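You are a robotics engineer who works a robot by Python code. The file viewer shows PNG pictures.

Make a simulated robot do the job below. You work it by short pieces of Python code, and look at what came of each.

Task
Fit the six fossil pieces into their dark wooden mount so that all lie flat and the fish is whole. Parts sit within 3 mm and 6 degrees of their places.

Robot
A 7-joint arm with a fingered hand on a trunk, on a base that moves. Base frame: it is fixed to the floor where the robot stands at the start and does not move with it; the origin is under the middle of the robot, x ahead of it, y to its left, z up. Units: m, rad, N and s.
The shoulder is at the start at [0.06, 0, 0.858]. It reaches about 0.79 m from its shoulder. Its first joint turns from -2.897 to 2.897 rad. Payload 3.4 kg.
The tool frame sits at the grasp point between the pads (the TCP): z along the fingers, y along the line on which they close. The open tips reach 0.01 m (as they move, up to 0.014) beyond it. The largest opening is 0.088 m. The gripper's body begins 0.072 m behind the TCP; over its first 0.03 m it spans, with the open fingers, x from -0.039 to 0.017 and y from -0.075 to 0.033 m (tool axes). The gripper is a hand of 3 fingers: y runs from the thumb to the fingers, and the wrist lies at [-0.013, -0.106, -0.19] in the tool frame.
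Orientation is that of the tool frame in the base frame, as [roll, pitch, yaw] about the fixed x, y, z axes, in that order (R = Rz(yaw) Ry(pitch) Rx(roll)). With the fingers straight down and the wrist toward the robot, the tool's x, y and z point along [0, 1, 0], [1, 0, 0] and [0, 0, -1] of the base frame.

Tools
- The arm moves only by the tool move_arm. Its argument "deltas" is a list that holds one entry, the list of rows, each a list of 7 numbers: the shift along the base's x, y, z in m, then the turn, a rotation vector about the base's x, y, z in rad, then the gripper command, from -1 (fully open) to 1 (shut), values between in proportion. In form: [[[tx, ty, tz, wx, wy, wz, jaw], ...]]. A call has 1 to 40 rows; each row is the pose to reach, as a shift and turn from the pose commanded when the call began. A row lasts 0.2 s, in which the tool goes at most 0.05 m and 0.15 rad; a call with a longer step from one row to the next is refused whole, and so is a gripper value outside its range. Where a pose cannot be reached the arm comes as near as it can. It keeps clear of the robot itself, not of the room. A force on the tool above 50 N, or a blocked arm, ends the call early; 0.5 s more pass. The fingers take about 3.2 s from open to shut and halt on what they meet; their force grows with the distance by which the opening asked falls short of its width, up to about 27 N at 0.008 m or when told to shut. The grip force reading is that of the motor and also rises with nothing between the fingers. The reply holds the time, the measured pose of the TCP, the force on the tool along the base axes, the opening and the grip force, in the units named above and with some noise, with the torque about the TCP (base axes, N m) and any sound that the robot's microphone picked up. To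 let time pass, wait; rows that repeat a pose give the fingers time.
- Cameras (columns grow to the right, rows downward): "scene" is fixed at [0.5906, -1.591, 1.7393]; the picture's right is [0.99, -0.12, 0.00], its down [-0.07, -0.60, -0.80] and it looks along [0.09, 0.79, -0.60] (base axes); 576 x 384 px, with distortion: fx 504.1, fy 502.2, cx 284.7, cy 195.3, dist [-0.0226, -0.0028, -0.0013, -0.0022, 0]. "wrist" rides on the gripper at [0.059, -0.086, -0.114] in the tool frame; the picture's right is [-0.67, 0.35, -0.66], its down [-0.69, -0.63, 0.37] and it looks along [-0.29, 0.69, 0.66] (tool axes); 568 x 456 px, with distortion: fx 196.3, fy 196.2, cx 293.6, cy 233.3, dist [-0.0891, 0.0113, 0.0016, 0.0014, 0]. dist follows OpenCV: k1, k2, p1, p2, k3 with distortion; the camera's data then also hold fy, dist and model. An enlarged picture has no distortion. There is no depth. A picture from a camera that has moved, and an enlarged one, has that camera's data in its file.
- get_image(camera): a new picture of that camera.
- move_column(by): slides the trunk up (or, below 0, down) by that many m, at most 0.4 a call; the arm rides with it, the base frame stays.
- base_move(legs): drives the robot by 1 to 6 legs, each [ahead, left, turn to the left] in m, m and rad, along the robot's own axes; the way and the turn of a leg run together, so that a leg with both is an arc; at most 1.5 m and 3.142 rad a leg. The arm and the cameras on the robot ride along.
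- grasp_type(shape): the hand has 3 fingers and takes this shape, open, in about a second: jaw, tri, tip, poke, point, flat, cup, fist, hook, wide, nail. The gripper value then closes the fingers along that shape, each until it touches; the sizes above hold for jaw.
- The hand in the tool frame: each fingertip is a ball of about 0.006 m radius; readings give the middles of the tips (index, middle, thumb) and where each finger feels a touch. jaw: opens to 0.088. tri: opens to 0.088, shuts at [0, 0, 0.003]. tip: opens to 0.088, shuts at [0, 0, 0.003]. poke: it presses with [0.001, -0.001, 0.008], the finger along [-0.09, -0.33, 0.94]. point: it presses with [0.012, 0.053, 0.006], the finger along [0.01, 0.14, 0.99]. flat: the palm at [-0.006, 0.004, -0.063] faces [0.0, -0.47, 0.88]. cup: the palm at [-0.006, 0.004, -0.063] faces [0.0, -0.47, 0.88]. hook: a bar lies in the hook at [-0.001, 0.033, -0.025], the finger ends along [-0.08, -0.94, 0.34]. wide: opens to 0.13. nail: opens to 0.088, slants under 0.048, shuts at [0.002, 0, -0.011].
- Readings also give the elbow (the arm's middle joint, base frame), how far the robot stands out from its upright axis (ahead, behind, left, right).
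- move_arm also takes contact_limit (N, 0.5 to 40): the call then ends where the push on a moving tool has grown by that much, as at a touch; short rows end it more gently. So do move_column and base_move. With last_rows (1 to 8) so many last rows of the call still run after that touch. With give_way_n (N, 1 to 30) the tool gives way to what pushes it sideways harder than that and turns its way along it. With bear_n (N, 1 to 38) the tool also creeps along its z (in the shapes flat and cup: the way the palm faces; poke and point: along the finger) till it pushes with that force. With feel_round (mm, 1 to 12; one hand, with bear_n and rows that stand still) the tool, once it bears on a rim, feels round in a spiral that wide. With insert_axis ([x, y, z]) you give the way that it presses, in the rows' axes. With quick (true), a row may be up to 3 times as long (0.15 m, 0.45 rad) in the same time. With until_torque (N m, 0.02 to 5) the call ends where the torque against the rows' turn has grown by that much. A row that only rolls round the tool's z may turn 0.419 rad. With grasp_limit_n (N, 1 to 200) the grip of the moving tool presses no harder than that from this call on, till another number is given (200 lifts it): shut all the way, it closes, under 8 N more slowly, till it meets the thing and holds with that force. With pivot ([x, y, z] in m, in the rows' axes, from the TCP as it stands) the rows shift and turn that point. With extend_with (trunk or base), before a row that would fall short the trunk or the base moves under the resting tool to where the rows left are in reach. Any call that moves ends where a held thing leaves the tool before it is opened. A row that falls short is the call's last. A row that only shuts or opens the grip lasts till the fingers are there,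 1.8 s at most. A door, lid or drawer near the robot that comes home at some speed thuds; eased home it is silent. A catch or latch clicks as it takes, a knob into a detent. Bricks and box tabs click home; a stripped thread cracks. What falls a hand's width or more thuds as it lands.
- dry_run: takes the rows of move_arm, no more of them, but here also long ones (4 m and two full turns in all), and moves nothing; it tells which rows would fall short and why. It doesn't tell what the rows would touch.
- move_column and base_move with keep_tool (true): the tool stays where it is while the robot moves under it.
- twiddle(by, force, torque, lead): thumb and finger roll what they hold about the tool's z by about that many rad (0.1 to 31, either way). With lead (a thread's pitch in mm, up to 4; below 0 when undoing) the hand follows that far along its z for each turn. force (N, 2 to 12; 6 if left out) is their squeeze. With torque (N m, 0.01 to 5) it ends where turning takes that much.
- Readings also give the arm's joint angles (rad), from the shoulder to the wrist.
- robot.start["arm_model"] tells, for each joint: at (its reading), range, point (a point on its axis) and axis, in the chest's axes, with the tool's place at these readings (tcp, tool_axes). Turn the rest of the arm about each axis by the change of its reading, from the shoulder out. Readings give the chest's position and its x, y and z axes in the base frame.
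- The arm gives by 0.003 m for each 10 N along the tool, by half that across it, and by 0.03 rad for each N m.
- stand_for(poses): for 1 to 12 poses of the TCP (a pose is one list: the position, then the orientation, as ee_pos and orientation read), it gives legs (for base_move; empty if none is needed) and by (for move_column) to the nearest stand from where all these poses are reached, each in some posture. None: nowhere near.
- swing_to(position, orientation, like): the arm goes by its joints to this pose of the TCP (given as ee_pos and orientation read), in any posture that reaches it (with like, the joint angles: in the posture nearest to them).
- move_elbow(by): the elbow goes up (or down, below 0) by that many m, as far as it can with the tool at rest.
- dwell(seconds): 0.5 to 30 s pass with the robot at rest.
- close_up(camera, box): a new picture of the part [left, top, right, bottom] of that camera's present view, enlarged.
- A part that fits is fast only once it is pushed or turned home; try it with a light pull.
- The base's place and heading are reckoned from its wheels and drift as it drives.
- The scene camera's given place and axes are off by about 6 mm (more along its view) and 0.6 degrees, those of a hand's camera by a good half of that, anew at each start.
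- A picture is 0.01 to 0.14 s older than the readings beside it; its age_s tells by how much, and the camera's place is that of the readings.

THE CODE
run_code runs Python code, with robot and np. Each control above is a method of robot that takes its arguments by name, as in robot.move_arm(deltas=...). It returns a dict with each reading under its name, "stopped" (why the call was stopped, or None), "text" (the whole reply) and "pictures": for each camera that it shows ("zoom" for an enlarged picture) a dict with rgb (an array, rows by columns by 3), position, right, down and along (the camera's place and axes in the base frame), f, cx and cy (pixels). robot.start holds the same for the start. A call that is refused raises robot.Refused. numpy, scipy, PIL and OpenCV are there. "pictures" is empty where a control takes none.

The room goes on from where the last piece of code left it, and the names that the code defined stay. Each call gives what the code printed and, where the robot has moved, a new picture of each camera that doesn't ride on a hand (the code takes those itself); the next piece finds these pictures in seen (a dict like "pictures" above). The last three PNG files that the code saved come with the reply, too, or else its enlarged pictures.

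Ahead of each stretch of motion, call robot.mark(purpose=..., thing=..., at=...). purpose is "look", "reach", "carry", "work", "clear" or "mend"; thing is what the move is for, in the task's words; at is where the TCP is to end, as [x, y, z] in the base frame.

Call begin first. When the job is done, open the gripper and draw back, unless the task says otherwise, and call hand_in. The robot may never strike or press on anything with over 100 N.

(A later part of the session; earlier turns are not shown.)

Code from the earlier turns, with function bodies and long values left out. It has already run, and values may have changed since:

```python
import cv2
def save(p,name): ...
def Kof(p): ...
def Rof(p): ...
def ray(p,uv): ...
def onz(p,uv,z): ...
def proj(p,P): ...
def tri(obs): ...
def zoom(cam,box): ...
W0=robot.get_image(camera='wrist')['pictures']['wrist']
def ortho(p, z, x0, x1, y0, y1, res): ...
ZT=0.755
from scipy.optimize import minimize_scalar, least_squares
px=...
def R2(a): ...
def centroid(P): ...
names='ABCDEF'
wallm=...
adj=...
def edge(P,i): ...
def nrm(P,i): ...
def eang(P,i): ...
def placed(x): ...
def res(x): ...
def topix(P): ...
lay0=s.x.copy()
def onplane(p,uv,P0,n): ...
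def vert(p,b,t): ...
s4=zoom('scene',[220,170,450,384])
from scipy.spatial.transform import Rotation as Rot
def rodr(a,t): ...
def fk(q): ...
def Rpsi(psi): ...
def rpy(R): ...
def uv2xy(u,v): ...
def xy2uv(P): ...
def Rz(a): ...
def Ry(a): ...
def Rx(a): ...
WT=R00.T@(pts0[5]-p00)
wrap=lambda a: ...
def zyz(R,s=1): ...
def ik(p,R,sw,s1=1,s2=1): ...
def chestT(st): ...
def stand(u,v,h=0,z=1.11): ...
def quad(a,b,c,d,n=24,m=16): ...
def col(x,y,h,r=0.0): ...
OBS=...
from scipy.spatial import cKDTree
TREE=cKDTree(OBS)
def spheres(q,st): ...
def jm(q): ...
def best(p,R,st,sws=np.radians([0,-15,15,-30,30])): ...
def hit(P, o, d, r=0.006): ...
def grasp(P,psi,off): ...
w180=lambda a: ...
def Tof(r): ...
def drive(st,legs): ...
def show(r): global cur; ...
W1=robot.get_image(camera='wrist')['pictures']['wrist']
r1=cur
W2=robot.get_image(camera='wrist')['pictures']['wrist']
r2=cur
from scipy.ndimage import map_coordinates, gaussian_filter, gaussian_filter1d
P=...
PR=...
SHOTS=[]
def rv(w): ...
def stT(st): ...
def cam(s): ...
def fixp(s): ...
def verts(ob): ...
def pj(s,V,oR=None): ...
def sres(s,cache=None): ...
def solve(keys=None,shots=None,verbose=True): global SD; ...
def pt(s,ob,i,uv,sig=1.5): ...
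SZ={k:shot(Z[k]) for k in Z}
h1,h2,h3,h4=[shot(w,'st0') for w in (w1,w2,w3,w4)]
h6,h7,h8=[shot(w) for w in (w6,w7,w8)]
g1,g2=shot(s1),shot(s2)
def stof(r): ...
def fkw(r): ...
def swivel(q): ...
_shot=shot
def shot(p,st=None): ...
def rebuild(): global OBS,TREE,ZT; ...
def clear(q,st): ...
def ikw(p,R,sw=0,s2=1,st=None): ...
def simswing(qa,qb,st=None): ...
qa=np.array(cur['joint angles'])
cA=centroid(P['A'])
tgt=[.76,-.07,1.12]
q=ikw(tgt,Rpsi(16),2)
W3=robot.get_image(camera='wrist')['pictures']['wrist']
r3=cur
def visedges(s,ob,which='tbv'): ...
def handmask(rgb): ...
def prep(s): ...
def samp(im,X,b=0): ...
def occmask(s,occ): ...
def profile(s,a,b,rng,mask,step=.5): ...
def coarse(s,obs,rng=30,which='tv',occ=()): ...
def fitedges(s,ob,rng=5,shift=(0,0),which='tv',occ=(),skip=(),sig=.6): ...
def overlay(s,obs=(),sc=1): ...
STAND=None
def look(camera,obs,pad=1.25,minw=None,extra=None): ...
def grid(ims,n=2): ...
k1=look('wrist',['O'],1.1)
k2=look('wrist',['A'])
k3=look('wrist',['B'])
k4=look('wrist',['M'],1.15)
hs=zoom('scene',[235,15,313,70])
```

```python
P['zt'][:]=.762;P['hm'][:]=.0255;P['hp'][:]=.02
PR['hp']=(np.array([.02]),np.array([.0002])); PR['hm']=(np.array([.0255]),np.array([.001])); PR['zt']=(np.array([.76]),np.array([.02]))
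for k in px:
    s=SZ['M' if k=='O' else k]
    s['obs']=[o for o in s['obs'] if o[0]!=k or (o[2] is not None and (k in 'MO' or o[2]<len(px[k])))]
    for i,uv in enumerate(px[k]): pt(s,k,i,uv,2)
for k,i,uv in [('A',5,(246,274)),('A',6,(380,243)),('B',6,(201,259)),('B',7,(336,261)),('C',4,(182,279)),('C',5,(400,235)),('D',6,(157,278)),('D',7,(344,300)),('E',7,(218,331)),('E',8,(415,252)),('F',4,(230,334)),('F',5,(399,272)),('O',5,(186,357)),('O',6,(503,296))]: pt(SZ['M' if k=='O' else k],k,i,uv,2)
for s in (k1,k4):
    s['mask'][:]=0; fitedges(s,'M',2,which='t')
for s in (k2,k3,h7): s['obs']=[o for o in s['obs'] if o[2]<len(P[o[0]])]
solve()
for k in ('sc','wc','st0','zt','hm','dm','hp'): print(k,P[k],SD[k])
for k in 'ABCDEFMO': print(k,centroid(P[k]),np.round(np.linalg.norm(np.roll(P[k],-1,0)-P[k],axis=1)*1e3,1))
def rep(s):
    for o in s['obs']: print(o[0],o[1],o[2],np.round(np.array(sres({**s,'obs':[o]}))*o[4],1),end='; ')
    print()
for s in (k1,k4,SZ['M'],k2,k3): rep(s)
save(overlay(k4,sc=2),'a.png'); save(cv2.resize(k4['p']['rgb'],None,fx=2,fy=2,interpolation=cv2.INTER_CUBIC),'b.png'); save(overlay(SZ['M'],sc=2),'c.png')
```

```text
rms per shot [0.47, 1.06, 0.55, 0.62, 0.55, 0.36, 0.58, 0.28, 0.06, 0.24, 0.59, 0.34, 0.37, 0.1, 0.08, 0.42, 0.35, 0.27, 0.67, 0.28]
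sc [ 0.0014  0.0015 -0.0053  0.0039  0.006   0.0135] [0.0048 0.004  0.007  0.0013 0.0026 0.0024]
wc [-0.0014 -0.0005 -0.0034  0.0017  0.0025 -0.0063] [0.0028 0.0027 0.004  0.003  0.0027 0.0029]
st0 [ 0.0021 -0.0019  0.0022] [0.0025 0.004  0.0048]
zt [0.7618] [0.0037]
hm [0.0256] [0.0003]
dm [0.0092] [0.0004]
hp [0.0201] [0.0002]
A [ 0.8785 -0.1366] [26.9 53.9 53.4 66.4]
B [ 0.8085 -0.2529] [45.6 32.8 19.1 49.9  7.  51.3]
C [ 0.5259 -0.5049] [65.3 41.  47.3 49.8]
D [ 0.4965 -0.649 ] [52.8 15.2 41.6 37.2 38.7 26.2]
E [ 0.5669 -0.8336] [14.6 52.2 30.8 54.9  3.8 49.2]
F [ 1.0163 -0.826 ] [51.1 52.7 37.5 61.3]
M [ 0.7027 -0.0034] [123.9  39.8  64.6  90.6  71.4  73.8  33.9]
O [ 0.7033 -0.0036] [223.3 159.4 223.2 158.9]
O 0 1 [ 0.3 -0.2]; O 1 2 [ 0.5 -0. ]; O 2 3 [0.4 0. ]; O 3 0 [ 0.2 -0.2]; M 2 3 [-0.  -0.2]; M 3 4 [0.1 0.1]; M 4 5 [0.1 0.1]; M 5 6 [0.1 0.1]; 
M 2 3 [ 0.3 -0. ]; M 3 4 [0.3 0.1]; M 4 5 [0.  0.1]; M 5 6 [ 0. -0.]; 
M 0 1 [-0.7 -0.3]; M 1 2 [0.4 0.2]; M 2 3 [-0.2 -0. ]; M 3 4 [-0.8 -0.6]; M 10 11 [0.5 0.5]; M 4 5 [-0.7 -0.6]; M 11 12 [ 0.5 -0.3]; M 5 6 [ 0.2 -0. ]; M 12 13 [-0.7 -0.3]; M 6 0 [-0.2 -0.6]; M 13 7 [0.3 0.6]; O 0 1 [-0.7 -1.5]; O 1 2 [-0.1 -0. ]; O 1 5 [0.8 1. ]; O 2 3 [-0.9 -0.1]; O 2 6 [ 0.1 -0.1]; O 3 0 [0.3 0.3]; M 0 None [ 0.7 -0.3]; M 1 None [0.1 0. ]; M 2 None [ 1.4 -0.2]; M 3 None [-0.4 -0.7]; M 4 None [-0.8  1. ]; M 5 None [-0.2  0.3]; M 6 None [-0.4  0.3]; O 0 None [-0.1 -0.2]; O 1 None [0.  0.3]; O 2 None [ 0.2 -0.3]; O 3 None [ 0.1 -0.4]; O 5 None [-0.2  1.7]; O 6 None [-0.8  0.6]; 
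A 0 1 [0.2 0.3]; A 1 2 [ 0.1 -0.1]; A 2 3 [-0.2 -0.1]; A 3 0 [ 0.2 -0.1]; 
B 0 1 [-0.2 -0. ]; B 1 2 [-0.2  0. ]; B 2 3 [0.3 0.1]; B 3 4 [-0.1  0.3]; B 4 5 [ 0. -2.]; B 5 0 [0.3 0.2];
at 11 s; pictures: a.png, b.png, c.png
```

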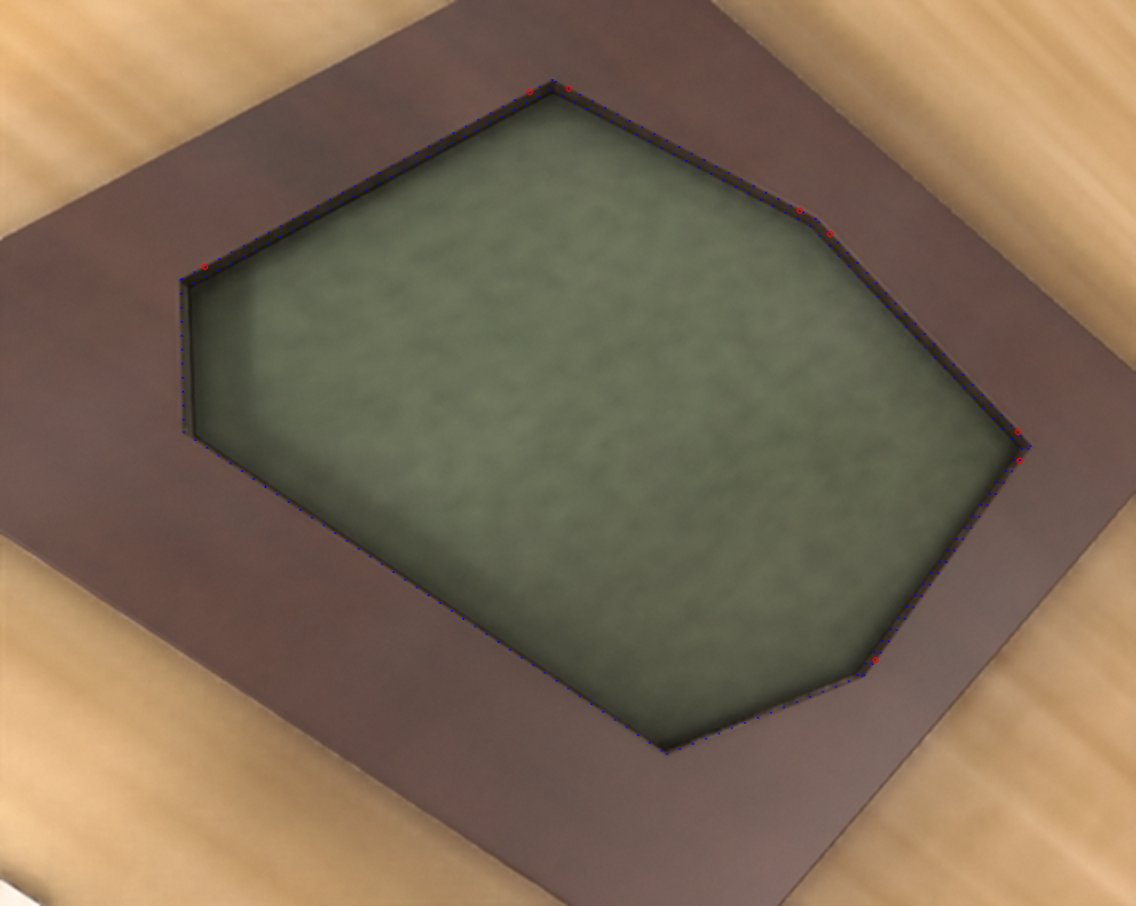

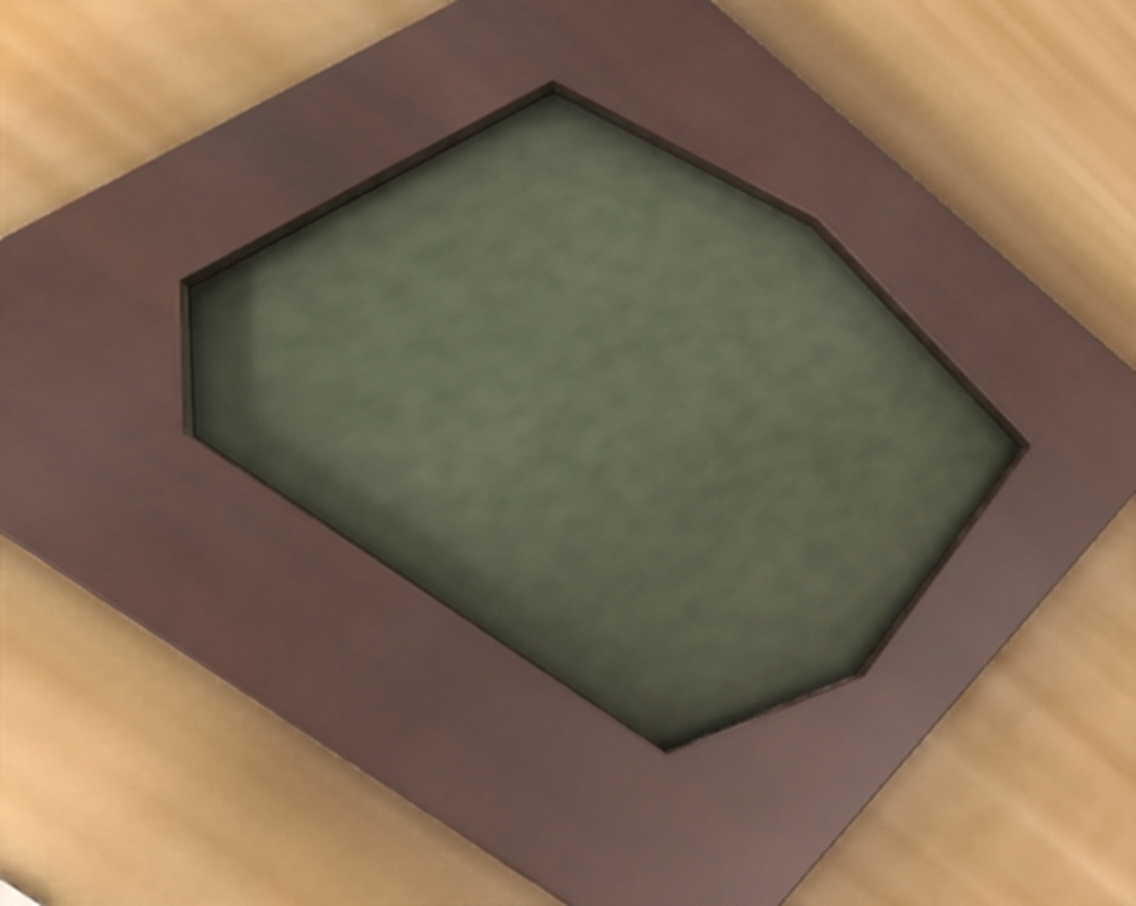

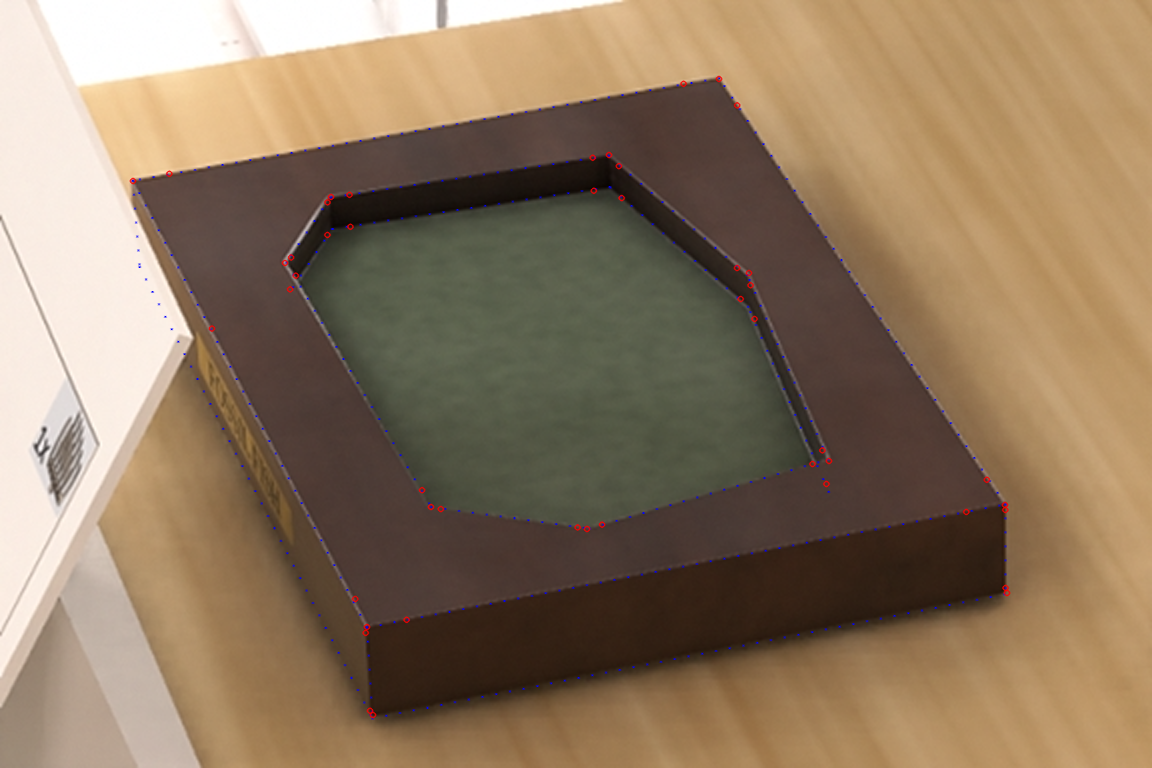

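```python
from scipy.interpolate import BSpline
def layout(verbose=True):
    global LAY,QQ
    cc={k:centroid(P[k]) for k in names}
    def pl(x): return {k:(P[k]-cc[k])@R2(x[3*i+2]).T+x[3*i:3*i+2] for i,k in enumerate(names)}
    def f(x):
        Q=pl(x); r=[]
        for k,i,j in wallm:
            for q in edge(Q[k],i): r.append((P['M'][j]-q)@nrm(P['M'],j)-x[-2])
        for k,i,l,j in adj[:-1]:
            for q in edge(Q[k],i): r.append((q-Q[l][j])@nrm(Q[l],j)-x[-1])
        return np.array(r)*1000
    s=least_squares(f,lay0,loss='soft_l1',f_scale=.3); QQ=pl(s.x); LAY={k:s.x[3*i:3*i+3].copy() for i,k in enumerate(names)}
    if verbose: print('wall gap, seam',s.x[-2:]*1e3,np.round(s.fun,1)); print({k:(np.round(v[:2],4).tolist(),round(float(w180(np.degrees(v[2]))),1)) for k,v in LAY.items()})
layout()
CMD=[np.array(tgt,float),16.,0.,0.]   # position, psi, pitch (thumb higher +), roll (wrist toward tool +x)
JAW=-1.
def Rt(psi,pitch=0,roll=0): return Rpsi(psi)@Rx(np.radians(pitch))@Ry(-np.radians(roll))
def jaw(w): return float(np.clip(1-2*w/.088,-1,1))
def path(wps,vmax=.04,wmax=.135,nmin=2,ease=True):
    X=np.array([[*CMD[0],*CMD[1:]]]+[list(w)+[0]*(6-len(w)) for w in wps],float); k=min(2,len(X)-1)
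    sp=BSpline(np.r_[[0]*k,np.linspace(0,1,len(X)-k+1),[1]*k],X,k); Y=sp(np.linspace(0,1,600))
    d=np.diff(Y,axis=0); ds=((np.linalg.norm(d[:,:3],axis=1)/vmax)**4+(np.radians(np.linalg.norm(d[:,3:],axis=1))/wmax)**4)**.25+1e-9; S=np.r_[0,np.cumsum(ds)]
    n=nmin
    while True:
        v=np.minimum(1,np.minimum(np.arange(n)+1,n-np.arange(n))/(2.5 if ease else 1))
        if v.sum()>=S[-1]: break
        n+=1
    s=np.cumsum(v)/v.sum()*S[-1]
    return np.array([np.interp(s,S,Y[:,i]) for i in range(6)]).T
def rows(Y,j=None):
    R0=Rt(*CMD[1:]); j=JAW if j is None else j; js=np.full(len(Y),j) if np.isscalar(j) else j
    return [[[float(x) for x in (*(y[:3]-CMD[0]),*Rot.from_matrix(Rt(*y[3:])@R0.T).as_rotvec(),jj)] for y,jj in zip(Y,js)]]
def check(Y,sws=(-30,-15,0,15,30),st=None):
    print(len(Y),'rows; tip clearance %.3f'%(TREE.query(Y[:,:3]-[0,0,.01])[0].min()))
    for sw in sws:
        qs=[ikw(y[:3],Rt(*y[3:]),sw,st=st) for y in Y]
        if any(q is None for q in qs): print(sw,'unreachable',[i for i,q in enumerate(qs) if q is None]); continue
        cl=[clear(q,st or stof(cur)) for q in qs]; print(sw,'clear %.3f at %d'%(min(cl),np.argmin(cl)),'jm %.2f'%min(map(jm,qs)),'end',np.round(qs[-1],2))
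def go(Y,j=None,**kw):
    global JAW
    rr=rows(Y,j); r=robot.move_arm(deltas=rr,**kw); show(r); JAW=rr[0][-1][-1]
    if r['stopped']: print('STOPPED',r['stopped']); CMD[0]=np.array(r['ee_pos']); i=np.argmin(np.linalg.norm(Y[:,:3]-CMD[0],axis=1)); CMD[1:]=list(Y[i,3:])
    else: CMD[0]=Y[-1,:3].copy(); CMD[1:]=list(Y[-1,3:])
    p,R=Tof(r); print('err mm',np.round((p-CMD[0])*1e3,1),'deg',np.round(np.degrees(Rot.from_matrix(R@Rt(*CMD[1:]).T).as_rotvec()),2),'swivel %.0f'%np.degrees(swivel(np.array(r['joint angles']))),'clear %.3f'%clear(np.array(r['joint angles']),stof(r)))
    return r
def gplan(k,ff,tf,frac=.35,off=0):
    a=np.degrees(np.arctan2(*nrm(P[k],ff)[::-1])); b=np.degrees(np.arctan2(*(-nrm(P[k],tf))[::-1])); psi=a+frac*w180(b-a)
    g=grasp(P[k],psi,off); R=Rpsi(psi); tfm=(g[0][0]+g[1][0])/2
    c=centroid(P[k])+off*R[:2,0]+(tfm-g[2][0])/2*R[:2,1]; w=tfm+g[2][0]-.012
    print(k,'psi %.1f'%psi,'centre',c,'width %.4f'%w,[(round(x[1]),x[2],round(x[3]*1e3,1)) for x in g]); return c,psi,w
print(Rt(0,5,0)@[0,-.035,0],Rt(0,0,5)@WT,Rt(0)@WT)
c,psi,w=gplan('A',2,0,.45,-.002)
pp=(c-centroid(P['A']))@R2(LAY['A'][2]).T+LAY['A'][:2]; psp=psi+w180(np.degrees(LAY['A'][2])); print(pp,psp)
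Y=path([[c[0]-.005,c[1],.93,psi],[*c,.82,psi]]); check(Y); print(robot.dry_run(deltas=rows(Y))['text'])
Y2=np.vstack([Y,[[*c,.785,psi,0,0],[.8,-.04,.87,-30,0,0],[*pp,.84,psp,0,0],[*pp,.797,psp,0,0]]]); check(Y2[-3:]); print(robot.dry_run(deltas=rows(Y2))['text'])
```

```text
wall gap, seam [0.3562 1.2177] [-0.1 -0.1 -0.1  0.1  0.1  0.1  0.3  0.  -0.3 -0.1 -0.  -0.1  0.3  0.   0.1  0.1 -0.4 -0.2  0.4  0.1 -0.  -0.  -0.2  0.  -0.2 -0.1  0.   0.1 -0.2 -0.   0.1
  0.   0.1  0.1 -0.  -0.   0.2  0.  -0.2  0.1]
{'A': ([0.7201, 0.0511], -103.9), 'B': ([0.6719, 0.0492], -162.6), 'C': ([0.6724, -0.0047], -86.6), 'D': ([0.6934, -0.0605], 124.1), 'E': ([0.7236, 0.0004], 8.8), 'F': ([0.7406, -0.0475], -166.1)}
[-0.0349  0.      0.0031] [-0.1059  0.0039  0.1902] [-0.1059 -0.0127  0.1898]
A psi 16.4 centre [ 0.8756 -0.1396] width 0.0576 [(-5, 2, np.float64(25.7)), (-5, 2, np.float64(11.6)), (6, 0, np.float64(8.2))]
[0.718  0.0547] -87.54957474588744
10 rows; tip clearance 0.192
-30 clear 0.039 at 9 jm 0.79 end [-0.36  1.11 -0.58  1.43  1.68  0.43 -1.39]
-15 clear 0.039 at 9 jm 0.79 end [-0.17  1.03 -0.3   1.43  1.47  0.27 -1.39]
0 clear 0.039 at 9 jm 0.79 end [ 0.05  1.01  0.    1.43  0.99  0.12 -1.12]
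15 clear 0.039 at 9 jm 0.79 end [ 0.26  1.03  0.3   1.43 -0.83  0.1   0.49]
30 clear 0.039 at 9 jm 0.79 end [ 0.45  1.11  0.58  1.43 -1.43  0.24  0.89]
every row is in reach
fingertips at the last pose, as now bent (base frame): [[0.921, -0.121, 0.818], [0.926, -0.134, 0.817], [0.828, -0.154, 0.819]]
3 rows; tip clearance 0.149
-30 clear 0.018 at 2 jm 0.46 end [-0.78  1.54 -0.51  0.54  0.06  1.55  2.32]
-15 clear 0.024 at 2 jm 0.45 end [-0.71  1.51 -0.26  0.54 -0.2   1.56  2.38]
0 clear 0.029 at 2 jm 0.43 end [-0.63  1.5   0.    0.54 -0.45  1.58  2.44]
15 clear 0.029 at 2 jm 0.38 end [-0.55  1.51  0.26  0.54 -0.71  1.61  2.49]
30 clear 0.023 at 2 jm 0.32 end [-0.48  1.54  0.51  0.54 -0.96  1.66  2.54]
every row is in reach
fingertips at the last pose, as now bent (base frame): [[0.725, 0.006, 0.795], [0.711, 0.004, 0.794], [0.716, 0.105, 0.796]]
at 11 s; pictures: scene
```

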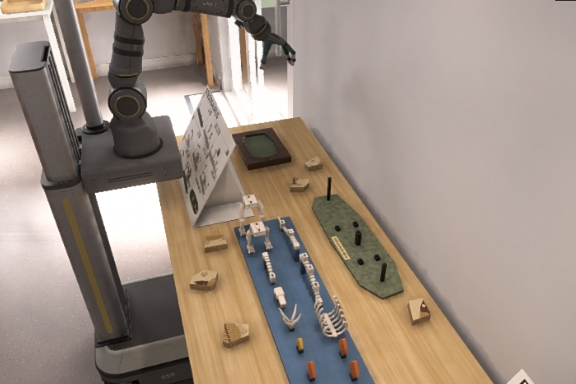

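```python
print([round(clear(ikw([*pp,.797],Rt(psp,3,-5),sw),stof(cur)),3) for sw in (-30,-15,0,15,30)])
Y=path([[c[0]-.005,c[1],.93,psi,3,-5],[*c,.822,psi,3,-5]])
go(Y,np.linspace(-1,jaw(.074),len(Y)))
W4=robot.get_image(camera='wrist')['pictures']['wrist']; r4=cur
def tipsw(r=None):
    r=r or cur; p,R=Tof(r); return np.array(r['fingertips'])@R.T+p
m1=look('wrist',['A']); m2=look('scene',['A'],1.4,extra=tipsw()); m3=look('wrist',['A'],1.3,extra=tipsw())
save(grid([W4['rgb'],overlay(m1,['A']),m2['p']['rgb'],m3['p']['rgb']]),'a.png')
```

```text
[np.float64(0.037), np.float64(0.043), np.float64(0.047), np.float64(0.051), np.float64(0.052)]
time_s: 13.2
ee_pos: [0.8752, -0.1402, 0.8236]
orientation: [-3.091, -0.086, 1.855]
ft_force: [-0.1, 0.1, 0.4]
moment: [-0.02, -0.03, -0.01]
gripper_width: 0.0737
grasp_force: 0.1
shape: jaw
fingertips: [[0.0056, 0.0411, 0.0039], [-0.0086, 0.0425, 0.0038], [0.0, -0.041, 0.0028]]
joint angles: [0.291, 1.047, 0.302, 1.374, -0.066, 0.188, -0.236]
elbow: [0.557, -0.2571, 1.2179]
joints allow a turn about the tool's z of: [1.571, -1.047]
trunk travel left (down, up): [-0.586, 0.004]
robot x, y, heading: [0.2598, -0.2488, 0.175]
stands out: [0.692, 0.277, 0.265, 0.269]
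chest position: [0.2563, -0.2481, 1.1134]
chest axes: [[0.9852, 0.1714, -0.0001], [-0.1714, 0.9852, -0.0004], [0.0, 0.0004, 1.0]]
err mm [-0.4 -0.6  1.6] deg [-0.03 -0.13  0.15] swivel 15 clear 0.040
at 13 s; pictures: scene, a.png
```

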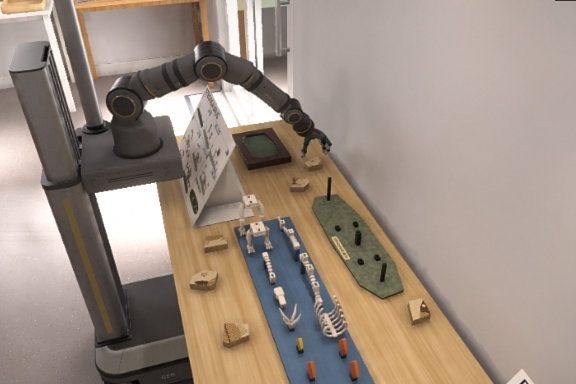

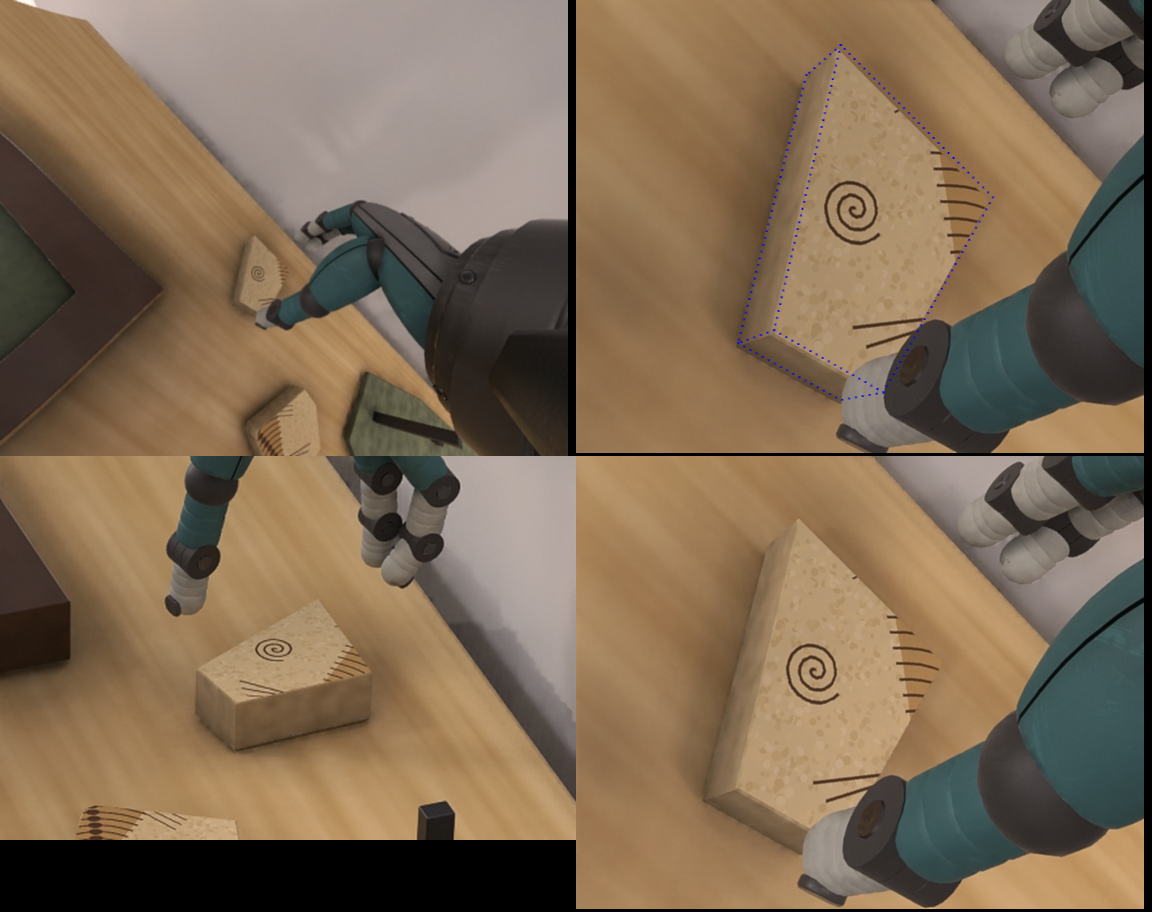

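```python
rr_=[(W0,robot.start),(W1,r1),(W2,r2),(W3,r3),(W4,r4)]
for p,r in rr_:
    t,R=fkw(r); t2_,R2_=Tof(r); print(R.T@(p['position']-t),R.T@p['along'],R2_.T@(p['position']-t2_),R2_.T@p['along'])
ta=shot(zoom('wrist',[290,205,350,253])); tb=shot(zoom('wrist',[240,292,300,340])); tc=shot(zoom('scene',[294,132,339,162]))
def circ(s,C,r=.006):
    im=s['p']['rgb'].copy(); o,_=cam(s)
    for t in C:
        ph=np.linspace(0,2*np.pi,40); v=t-o; v/=np.linalg.norm(v); a=np.cross(v,[0,0,1]);a/=np.linalg.norm(a);b=np.cross(v,a)
        cv2.polylines(im,[pj(s,t+r*(np.outer(np.cos(ph),a)+np.outer(np.sin(ph),b))).round().astype(np.int32)],True,(255,0,0),1)
    print(pj(s,C).round(0).tolist()); return im
save(circ(ta,tipsw()),'a.png');save(circ(tb,tipsw()),'b.png');save(circ(tc,tipsw()),'c.png')
m4=look('wrist',['B']); m5=shot(zoom('wrist',[0,150,280,400]))
```

```text
[ 0.0596 -0.0851 -0.1141] [-0.2864  0.6947  0.6598] [ 0.0599 -0.0852 -0.1141] [-0.2876  0.6947  0.6592]
[ 0.0595 -0.084  -0.1126] [-0.2885  0.6941  0.6595] [ 0.0595 -0.0852 -0.1122] [-0.2862  0.6945  0.6601]
[ 0.062  -0.0859 -0.1131] [-0.2847  0.6942  0.6611] [ 0.0595 -0.085  -0.1141] [-0.2829  0.6946  0.6615]
[ 0.0613 -0.0852 -0.1127] [-0.2859  0.6967  0.6579] [ 0.0605 -0.0857 -0.1132] [-0.2842  0.6973  0.658 ]
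[ 0.0592 -0.085  -0.1128] [-0.2873  0.694   0.6602] [ 0.0591 -0.0862 -0.1122] [-0.2858  0.6937  0.6611]
[[85.0, 264.0], [181.0, 351.0], [-243.0, 1054.0]]
[[549.0, -528.0], [640.0, -446.0], [238.0, 221.0]]
[[372.0, 234.0], [400.0, 262.0], [111.0, 296.0]]
at 13 s; pictures: a.png, b.png, c.png
```

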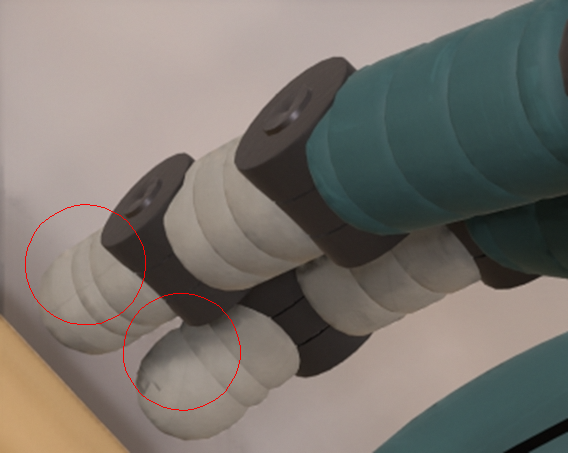

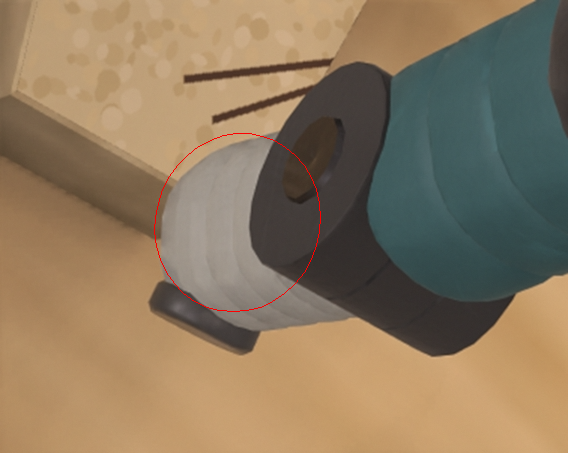

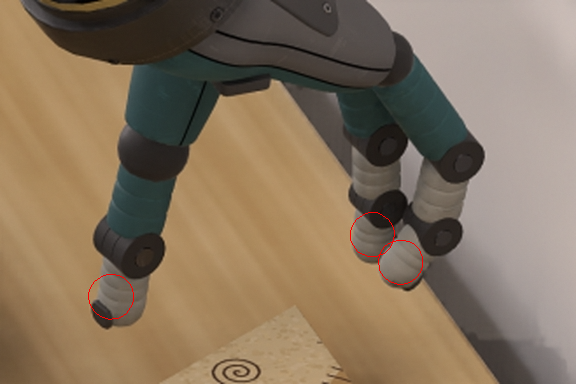

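```python
HE_t=np.array([.0594,-.0856,-.1136]); HE_R=Rot.from_matrix([Tof(r)[1].T@Rof(p) for p,r in rr_]+[fkw(r)[1].T@Rof(p) for p,r in rr_]).mean().as_matrix(); print(HE_R)
def toolof(s):
    d=P[s['id']]; o=s['p']['position']+s['R']@d[:3]; R=s['R']@rv(d[3:]); Rs,ts=stT(s['st']); o=Rs@o+ts; R=Rs@R@HE_R.T
    return o-R@HE_t,R
def anchor(s,r):
    # prior for this camera pose from the TCP reading
    p,R=Tof(r); o=p+R@HE_t; dR=Rot.from_matrix(s['R'].T@R@HE_R).as_rotvec()
    PR[s['id']]=(np.r_[s['R'].T@(o-s['p']['position']),dR]*.6,np.array([.0005]*3+[.0018]*3)); P[s['id']]=PR[s['id']][0].copy()
TIPS={}
_verts=verts
def verts(ob):
    if ob in TIPS:
        s,t=TIPS[ob]; p,R=toolof(s); return t@R.T+p
    return _verts(ob)
for s,r in ((h1,robot.start),(h3,r1),(h6,r2),(k1,r3),(m1,r4)): anchor(s,r)
TIPS['pt_T4']=(m1,np.array(r4['fingertips']))
pt(ta,'pt_T4',0,(98,297),8);pt(ta,'pt_T4',1,(193,384),8);pt(tb,'pt_T4',2,(243,236),16)
for i,uv in enumerate([(376,241),(402,266),(122,303)]): pt(tc,'pt_T4',i,uv,3 if i<2 else 5)
for s,obs in ((m1,['A']),(m4,['B']),(m5,['O','M'])):
    sh=coarse(s,obs,20,'t'); print(sh)
    for ob in obs: fitedges(s,ob,6,sh,'t')
solve()
for k in ('sc','wc','st0','zt','hm','dm','hp',m1['id']): print(k,P[k],SD[k])
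for k in 'ABM': print(k,centroid(P[k]),np.round(np.linalg.norm(np.roll(P[k],-1,0)-P[k],axis=1)*1e3,1))
for s in (m1,m4,m5,ta,tb,tc): rep(s)
print(toolof(m1)[0],CMD,verts('pt_T4'))
save(grid([overlay(m1),overlay(m4),overlay(m5)]),'a.png')
```

```text
[[-0.6691 -0.686  -0.2859]
 [ 0.3482 -0.6292  0.6949]
 [-0.6566  0.3654  0.6598]]
[-1.  0.]
[ 0. -1.]
[4. 0.]
rms per shot [0.5, 1.29, 0.55, 0.62, 0.55, 0.36, 0.6, 0.23, 0.11, 0.24, 0.55, 0.35, 0.48, 0.07, 0.1, 0.41, 0.39, 0.46, 0.61, 0.37, 0.38, 0.37, 0.74, 0.73, 0.56, 0.49]
sc [ 0.0019  0.0015 -0.0061  0.0042  0.005   0.0125] [0.004  0.0022 0.0035 0.0012 0.0022 0.002 ]
wc [-0.0034 -0.0019 -0.0052  0.0041  0.0009 -0.0069] [0.0006 0.0005 0.0008 0.0018 0.0019 0.0024]
st0 [-0.0001 -0.003   0.0025] [0.0018 0.0034 0.0044]
zt [0.7611] [0.0008]
hm [0.0257] [0.0003]
dm [0.0093] [0.0004]
hp [0.0201] [0.0002]
n0.7843_-0.1158_0.9447 [ 0.0005 -0.0005 -0.0003  0.0005  0.0011  0.0003] [0.0004 0.0005 0.0005 0.0014 0.0015 0.0012]
A [ 0.8775 -0.134 ] [27.2 53.9 53.6 66.5]
B [ 0.8076 -0.2507] [45.6 32.8 18.8 50.   8.9 49.5]
M [ 0.7012 -0.0009] [124.1  39.9  64.6  90.7  71.7  73.9  34. ]
A 0 1 [-0.1 -0.1]; A 1 2 [ 0.4 -0.2]; A 2 3 [-0.2  0.1]; A 3 0 [0.4 0.2]; 
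B 1 2 [-0.2 -0.1]; B 2 3 [-0.2 -0. ]; B 3 4 [-0.9  0.4]; B 4 5 [-0.1 -0.2]; B 5 0 [-0.3  0.1]; 
O 2 3 [ 0.5 -0.5]; M 2 3 [-0.1 -0. ]; M 3 4 [-0.1  0.2]; 
pt_T4 0 None [-3.1 -1.3]; pt_T4 1 None [-3.6 -3.3]; 
pt_T4 2 None [12.3 11.4]; 
pt_T4 0 None [ 0.1 -1.1]; pt_T4 1 None [2.3 1.5]; pt_T4 2 None [-7.3 -1.6]; 
[ 0.8748 -0.1405  0.8229] [array([ 0.8756, -0.1396,  0.822 ]), np.float64(16.389569011335965), np.float64(3.0), np.float64(-5.0)] [[ 0.9123 -0.1232  0.8174]
 [ 0.9176 -0.1364  0.8162]
 [ 0.8354 -0.1519  0.8222]]
at 13 s; pictures: a.png
```

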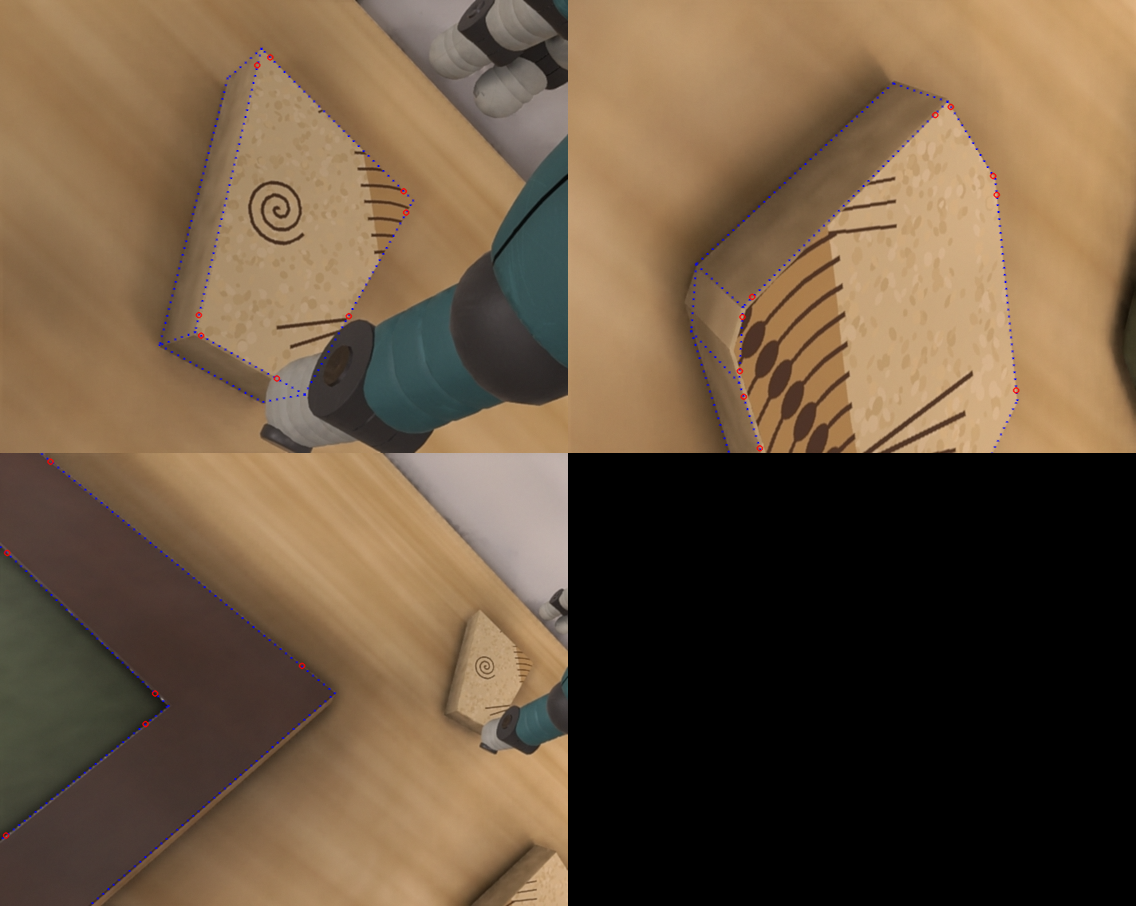

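```python
c,psi,w=gplan('A',2,0,.45,-.002)
Y=path([[*c,.80,psi,1.5,-6],[*c,.7772,psi,1.5,-6]],vmax=.014); print(len(Y))
go(Y)
print(tipsw())
n1=look('scene',['A'],1.5,extra=tipsw()); n2=look('wrist',['A'],1.3,extra=tipsw())
save(grid([circ(n1,tipsw()),circ(n2,tipsw())]),'a.png')
```

```text
A psi 16.4 centre [ 0.8746 -0.1369] width 0.0577 [(-5, 2, np.float64(25.7)), (-5, 2, np.float64(11.6)), (6, 0, np.float64(8.2))]
5
time_s: 14.7
ee_pos: [0.8751, -0.1371, 0.777]
orientation: [-3.111, -0.1, 1.857]
ft_force: [0.4, 0.9, -0.1]
moment: [0.02, 0.0, 0.0]
gripper_width: 0.0723
grasp_force: 0.0
shape: jaw
fingertips: [[0.0057, 0.0428, 0.0035], [-0.0093, 0.043, 0.0023], [0.0003, -0.0445, 0.0016]]
joint angles: [0.311, 1.189, 0.33, 1.311, -0.08, 0.105, -0.274]
elbow: [0.5678, -0.2601, 1.1826]
joints allow a turn about the tool's z of: [1.571, -0.873]
trunk travel left (down, up): [-0.586, 0.004]
robot x, y, heading: [0.2598, -0.2488, 0.175]
stands out: [0.693, 0.277, 0.265, 0.269]
chest position: [0.2565, -0.2478, 1.1133]
chest axes: [[0.9852, 0.1714, -0.0002], [-0.1714, 0.9852, -0.0004], [0.0001, 0.0004, 1.0]]
err mm [ 0.5 -0.2 -0.2] deg [-0.33  0.16  0.19] swivel 18 clear 0.039
[[ 0.9143 -0.1192  0.7728]
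 [ 0.9188 -0.1335  0.7725]
 [ 0.8323 -0.1494  0.7768]]
[[377.0, 161.0], [396.0, 182.0], [171.0, 214.0]]
[[326.0, 105.0], [361.0, 137.0], [211.0, 392.0]]
at 15 s; pictures: scene, a.png
```

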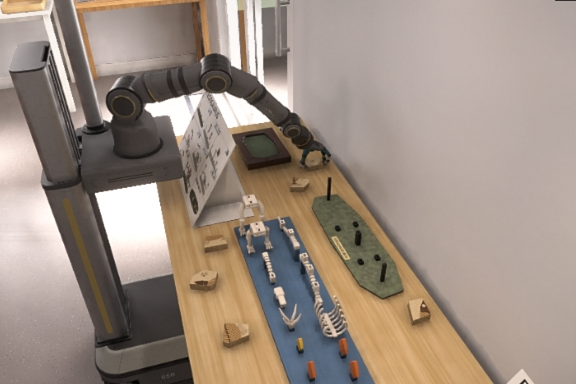

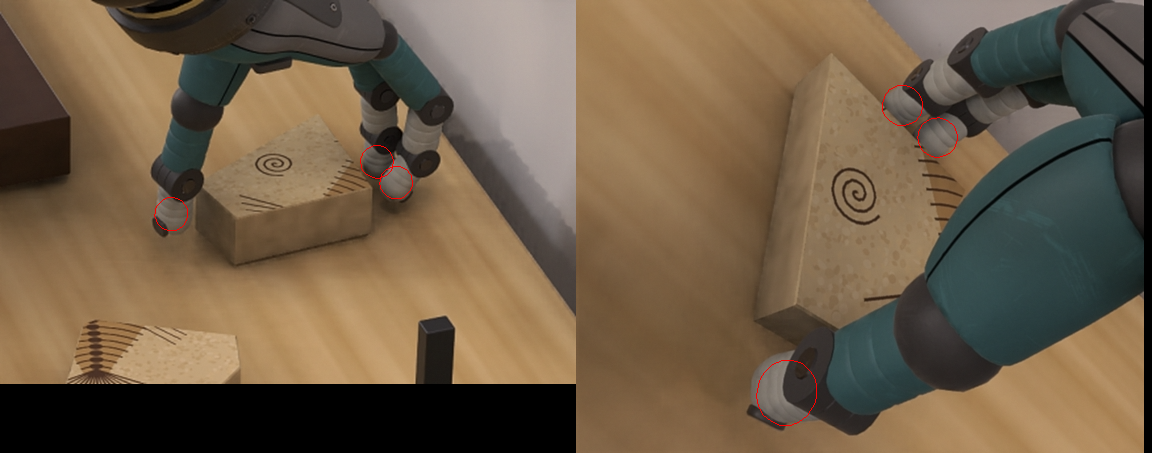

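```python
anchor(n2,cur); sh=coarse(n2,['A'],15,'t'); fitedges(n2,'A',5,sh,'t'); print(sh)
def here(): return np.array([[*CMD[0],*CMD[1:]]])
go(here(),1.,grasp_limit_n=10)
n3=look('scene',['A'],1.5,extra=tipsw()); n4=look('wrist',['A'],1.3,extra=tipsw())
save(grid([overlay(n3,['A']),overlay(n4,['A'])]),'a.png')
```

```text
[-2. -2.]
time_s: 16.2
ee_pos: [0.8753, -0.1372, 0.7771]
orientation: [-3.112, -0.1, 1.857]
ft_force: [0.3, -0.4, 0.5]
mean force: [0.07, 0.07, -0.26]
moment: [0.02, -0.01, -0.02]
gripper_width: 0.053
grasp_force: 10.4
shape: jaw
fingertips: [[0.0053, 0.0335, 0.0036], [-0.0089, 0.0336, 0.0025], [-0.0001, -0.0333, 0.0019]]
touch: [[0.0041, 0.0294, 0.003], [-0.0095, 0.0288, 0.0034], [0.0006, -0.0291, 0.0018]]
joint angles: [0.311, 1.187, 0.33, 1.311, -0.08, 0.105, -0.274]
elbow: [0.5678, -0.2601, 1.1826]
joints allow a turn about the tool's z of: [1.571, -0.873]
trunk travel left (down, up): [-0.586, 0.004]
robot x, y, heading: [0.2598, -0.2488, 0.175]
stands out: [0.689, 0.277, 0.265, 0.269]
chest position: [0.2565, -0.2478, 1.1133]
chest axes: [[0.9852, 0.1714, -0.0002], [-0.1714, 0.9852, -0.0004], [0.0001, 0.0004, 1.0]]
err mm [ 0.7 -0.3 -0.1] deg [-0.31  0.1   0.19] swivel 18 clear 0.039
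at 16 s; pictures: scene, a.png
```

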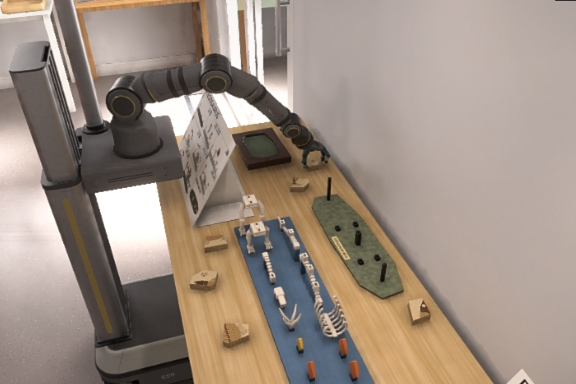

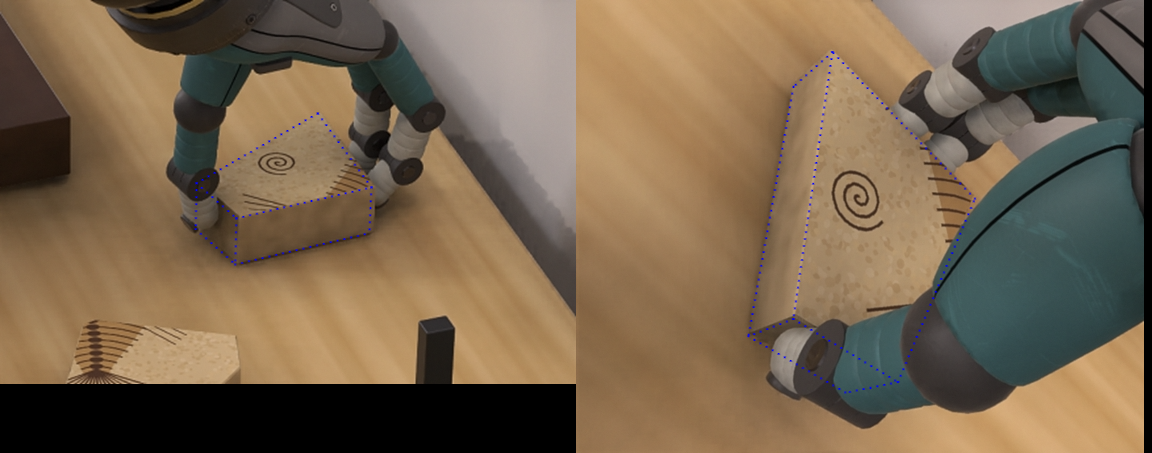

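```python
def poseT(d): return d[:3],rv(np.array([d[3],d[4],0]))@Rz(d[5])
def Tpose(t,R):
    z=R[:,2]; w=np.cross([0,0,1],z); n=np.linalg.norm(w); w=w/n*np.arcsin(n) if n>1e-9 else w*0; Rr=rv(w).T@R
    return np.r_[t,w[:2],np.arctan2(Rr[1,0],Rr[0,0])]
def angs(R,near):
    psi=np.degrees(np.arctan2(R[1,1],R[0,1])); psi=near+w180(psi-near); M=Rpsi(psi).T@R
    return psi,np.degrees(np.arctan2(M[2,1],M[1,1])),-np.degrees(np.arctan2(M[0,2],M[0,0]))
def cmdw():
    Rs,ts=stT(STAND); return Rs@CMD[0]+ts,Rs@Rt(*CMD[1:])
def sethold(ob):
    global HOLD
    p,R=cmdw(); t,Rp=poseT(P[ob]); HOLD=(R.T@(t-p),R.T@Rp)
def heldpose():
    p,R=cmdw(); return Tpose(p+R@HOLD[0],R@HOLD[1])
def toolfor(x,y,z,yaw,near=None,tilt=(0,0)):
    R=rv(np.array([*tilt,0]))@Rz(yaw)@HOLD[1].T; p=np.array([x,y,z])-R@HOLD[0]; Rs,ts=stT(STAND)
    return [*(Rs.T@(p-ts)),*angs(Rs.T@R,CMD[1] if near is None else near)]
def newpose(ob,d,sig=(.003,.003,.003,.05,.05,.08)):
    P[ob]=np.array(d,float); PR[ob]=(P[ob].copy(),np.array(sig,float))
def ppose(ob): d=P[ob]; print(ob,np.round(d[:3],4),np.round(w180(np.degrees(d[3:])),2),'sd',np.round(SD[ob][:3]*1e3,2),np.round(np.degrees(SD[ob][3:]),2))
newpose('A@g',[*centroid(P['A']),P['zt'][0],0,0,0],(.003,.003,.0005,.02,.02,.08))
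anchor(n4,cur)
for s in (n3,n4): fitedges(s,'A@g',6,coarse(s,['A@g'],12,'t'),'t')
solve(['A@g',n4['id'],n2['id']],[n2,n3,n4]); ppose('A@g'); print(centroid(P['A'])); sethold('A@g')
layout(); ZR=P['zt'][0]+P['hm'][0]; ZF=ZR-.0097
L=LAY['A']; e=toolfor(L[0]-.002,L[1]-.002,ZR+.010,L[2],-87); print(np.round(e,4))
Y=path([[*CMD[0][:2],.85,*CMD[1:]],[e[0]+.01,e[1]-.01,.865,*e[3:]],e]); check(Y,(-20,0,20,40)); print(robot.dry_run(deltas=rows(Y))['text']); print(np.round(Y,3))
```

```text
rms per shot [1.92, 1.66, 0.6]
A@g [ 0.8784 -0.1329  0.7608] [0.58 0.94 0.02] sd [0.22 0.49 0.31] [0.26 0.27 0.19]
[ 0.8775 -0.134 ]
wall gap, seam [0.3584 1.2553] [-0.1 -0.1 -0.1  0.1  0.1  0.   0.4  0.1 -0.3 -0.2 -0.  -0.1  0.4 -0.   0.   0.1 -0.5 -0.1  0.2  0.2  0.  -0.  -0.2  0.  -0.2 -0.1  0.   0.1 -0.2  0.   0.1
  0.1  0.1  0.  -0.1 -0.   0.3 -0.  -0.2  0.1]
{'A': ([0.7185, 0.0538], -104.0), 'B': ([0.6701, 0.0519], -162.3), 'C': ([0.6709, -0.0022], -86.7), 'D': ([0.6919, -0.0581], 124.0), 'E': ([0.7222, 0.003], 8.7), 'F': ([0.7393, -0.045], -166.1)}
[  0.7137   0.0567   0.8132 -87.6249   0.76    -5.1829]
17 rows; tip clearance 0.148
-20 clear 0.040 at 0 jm 0.55 end [-0.81  1.34 -0.35  0.84 -0.15  1.39  2.45]
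0 clear 0.040 at 0 jm 0.43 end [-0.66  1.32  0.    0.84 -0.49  1.43  2.57]
20 clear 0.040 at 0 jm 0.33 end [-0.5   1.34  0.35  0.84 -0.83  1.51  2.67]
40 clear 0.040 at 0 jm 0.26 end [-0.37  1.42  0.69  0.84 -1.15  1.62  2.75]
every row is in reach
fingertips at the last pose, as now bent (base frame): [[0.72, 0.023, 0.81], [0.706, 0.023, 0.809], [0.713, 0.09, 0.812]]
[[  0.874  -0.136   0.792  15.787   1.496  -5.995]
 [  0.867  -0.128   0.816  11.416   1.465  -5.961]
 [  0.857  -0.116   0.832   4.441   1.415  -5.906]
 [  0.847  -0.103   0.841  -2.685   1.364  -5.85 ]
 [  0.837  -0.091   0.848  -9.842   1.313  -5.794]
 [  0.826  -0.078   0.852 -17.011   1.262  -5.738]
 [  0.816  -0.065   0.855 -24.185   1.211  -5.681]
 [  0.805  -0.053   0.857 -31.362   1.16   -5.625]
 [  0.795  -0.04    0.858 -38.539   1.109  -5.569]
 [  0.784  -0.027   0.858 -45.715   1.058  -5.512]
 [  0.774  -0.014   0.858 -52.888   1.007  -5.456]
 [  0.763  -0.001   0.857 -60.056   0.956  -5.4  ]
 [  0.752   0.012   0.855 -67.215   0.905  -5.343]
 [  0.741   0.026   0.85  -74.354   0.854  -5.287]
 [  0.728   0.04    0.842 -81.424   0.804  -5.232]
 [  0.718   0.052   0.827 -86.591   0.767  -5.191]
 [  0.714   0.057   0.813 -87.625   0.76   -5.183]]
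at 16 s; pictures: scene
```

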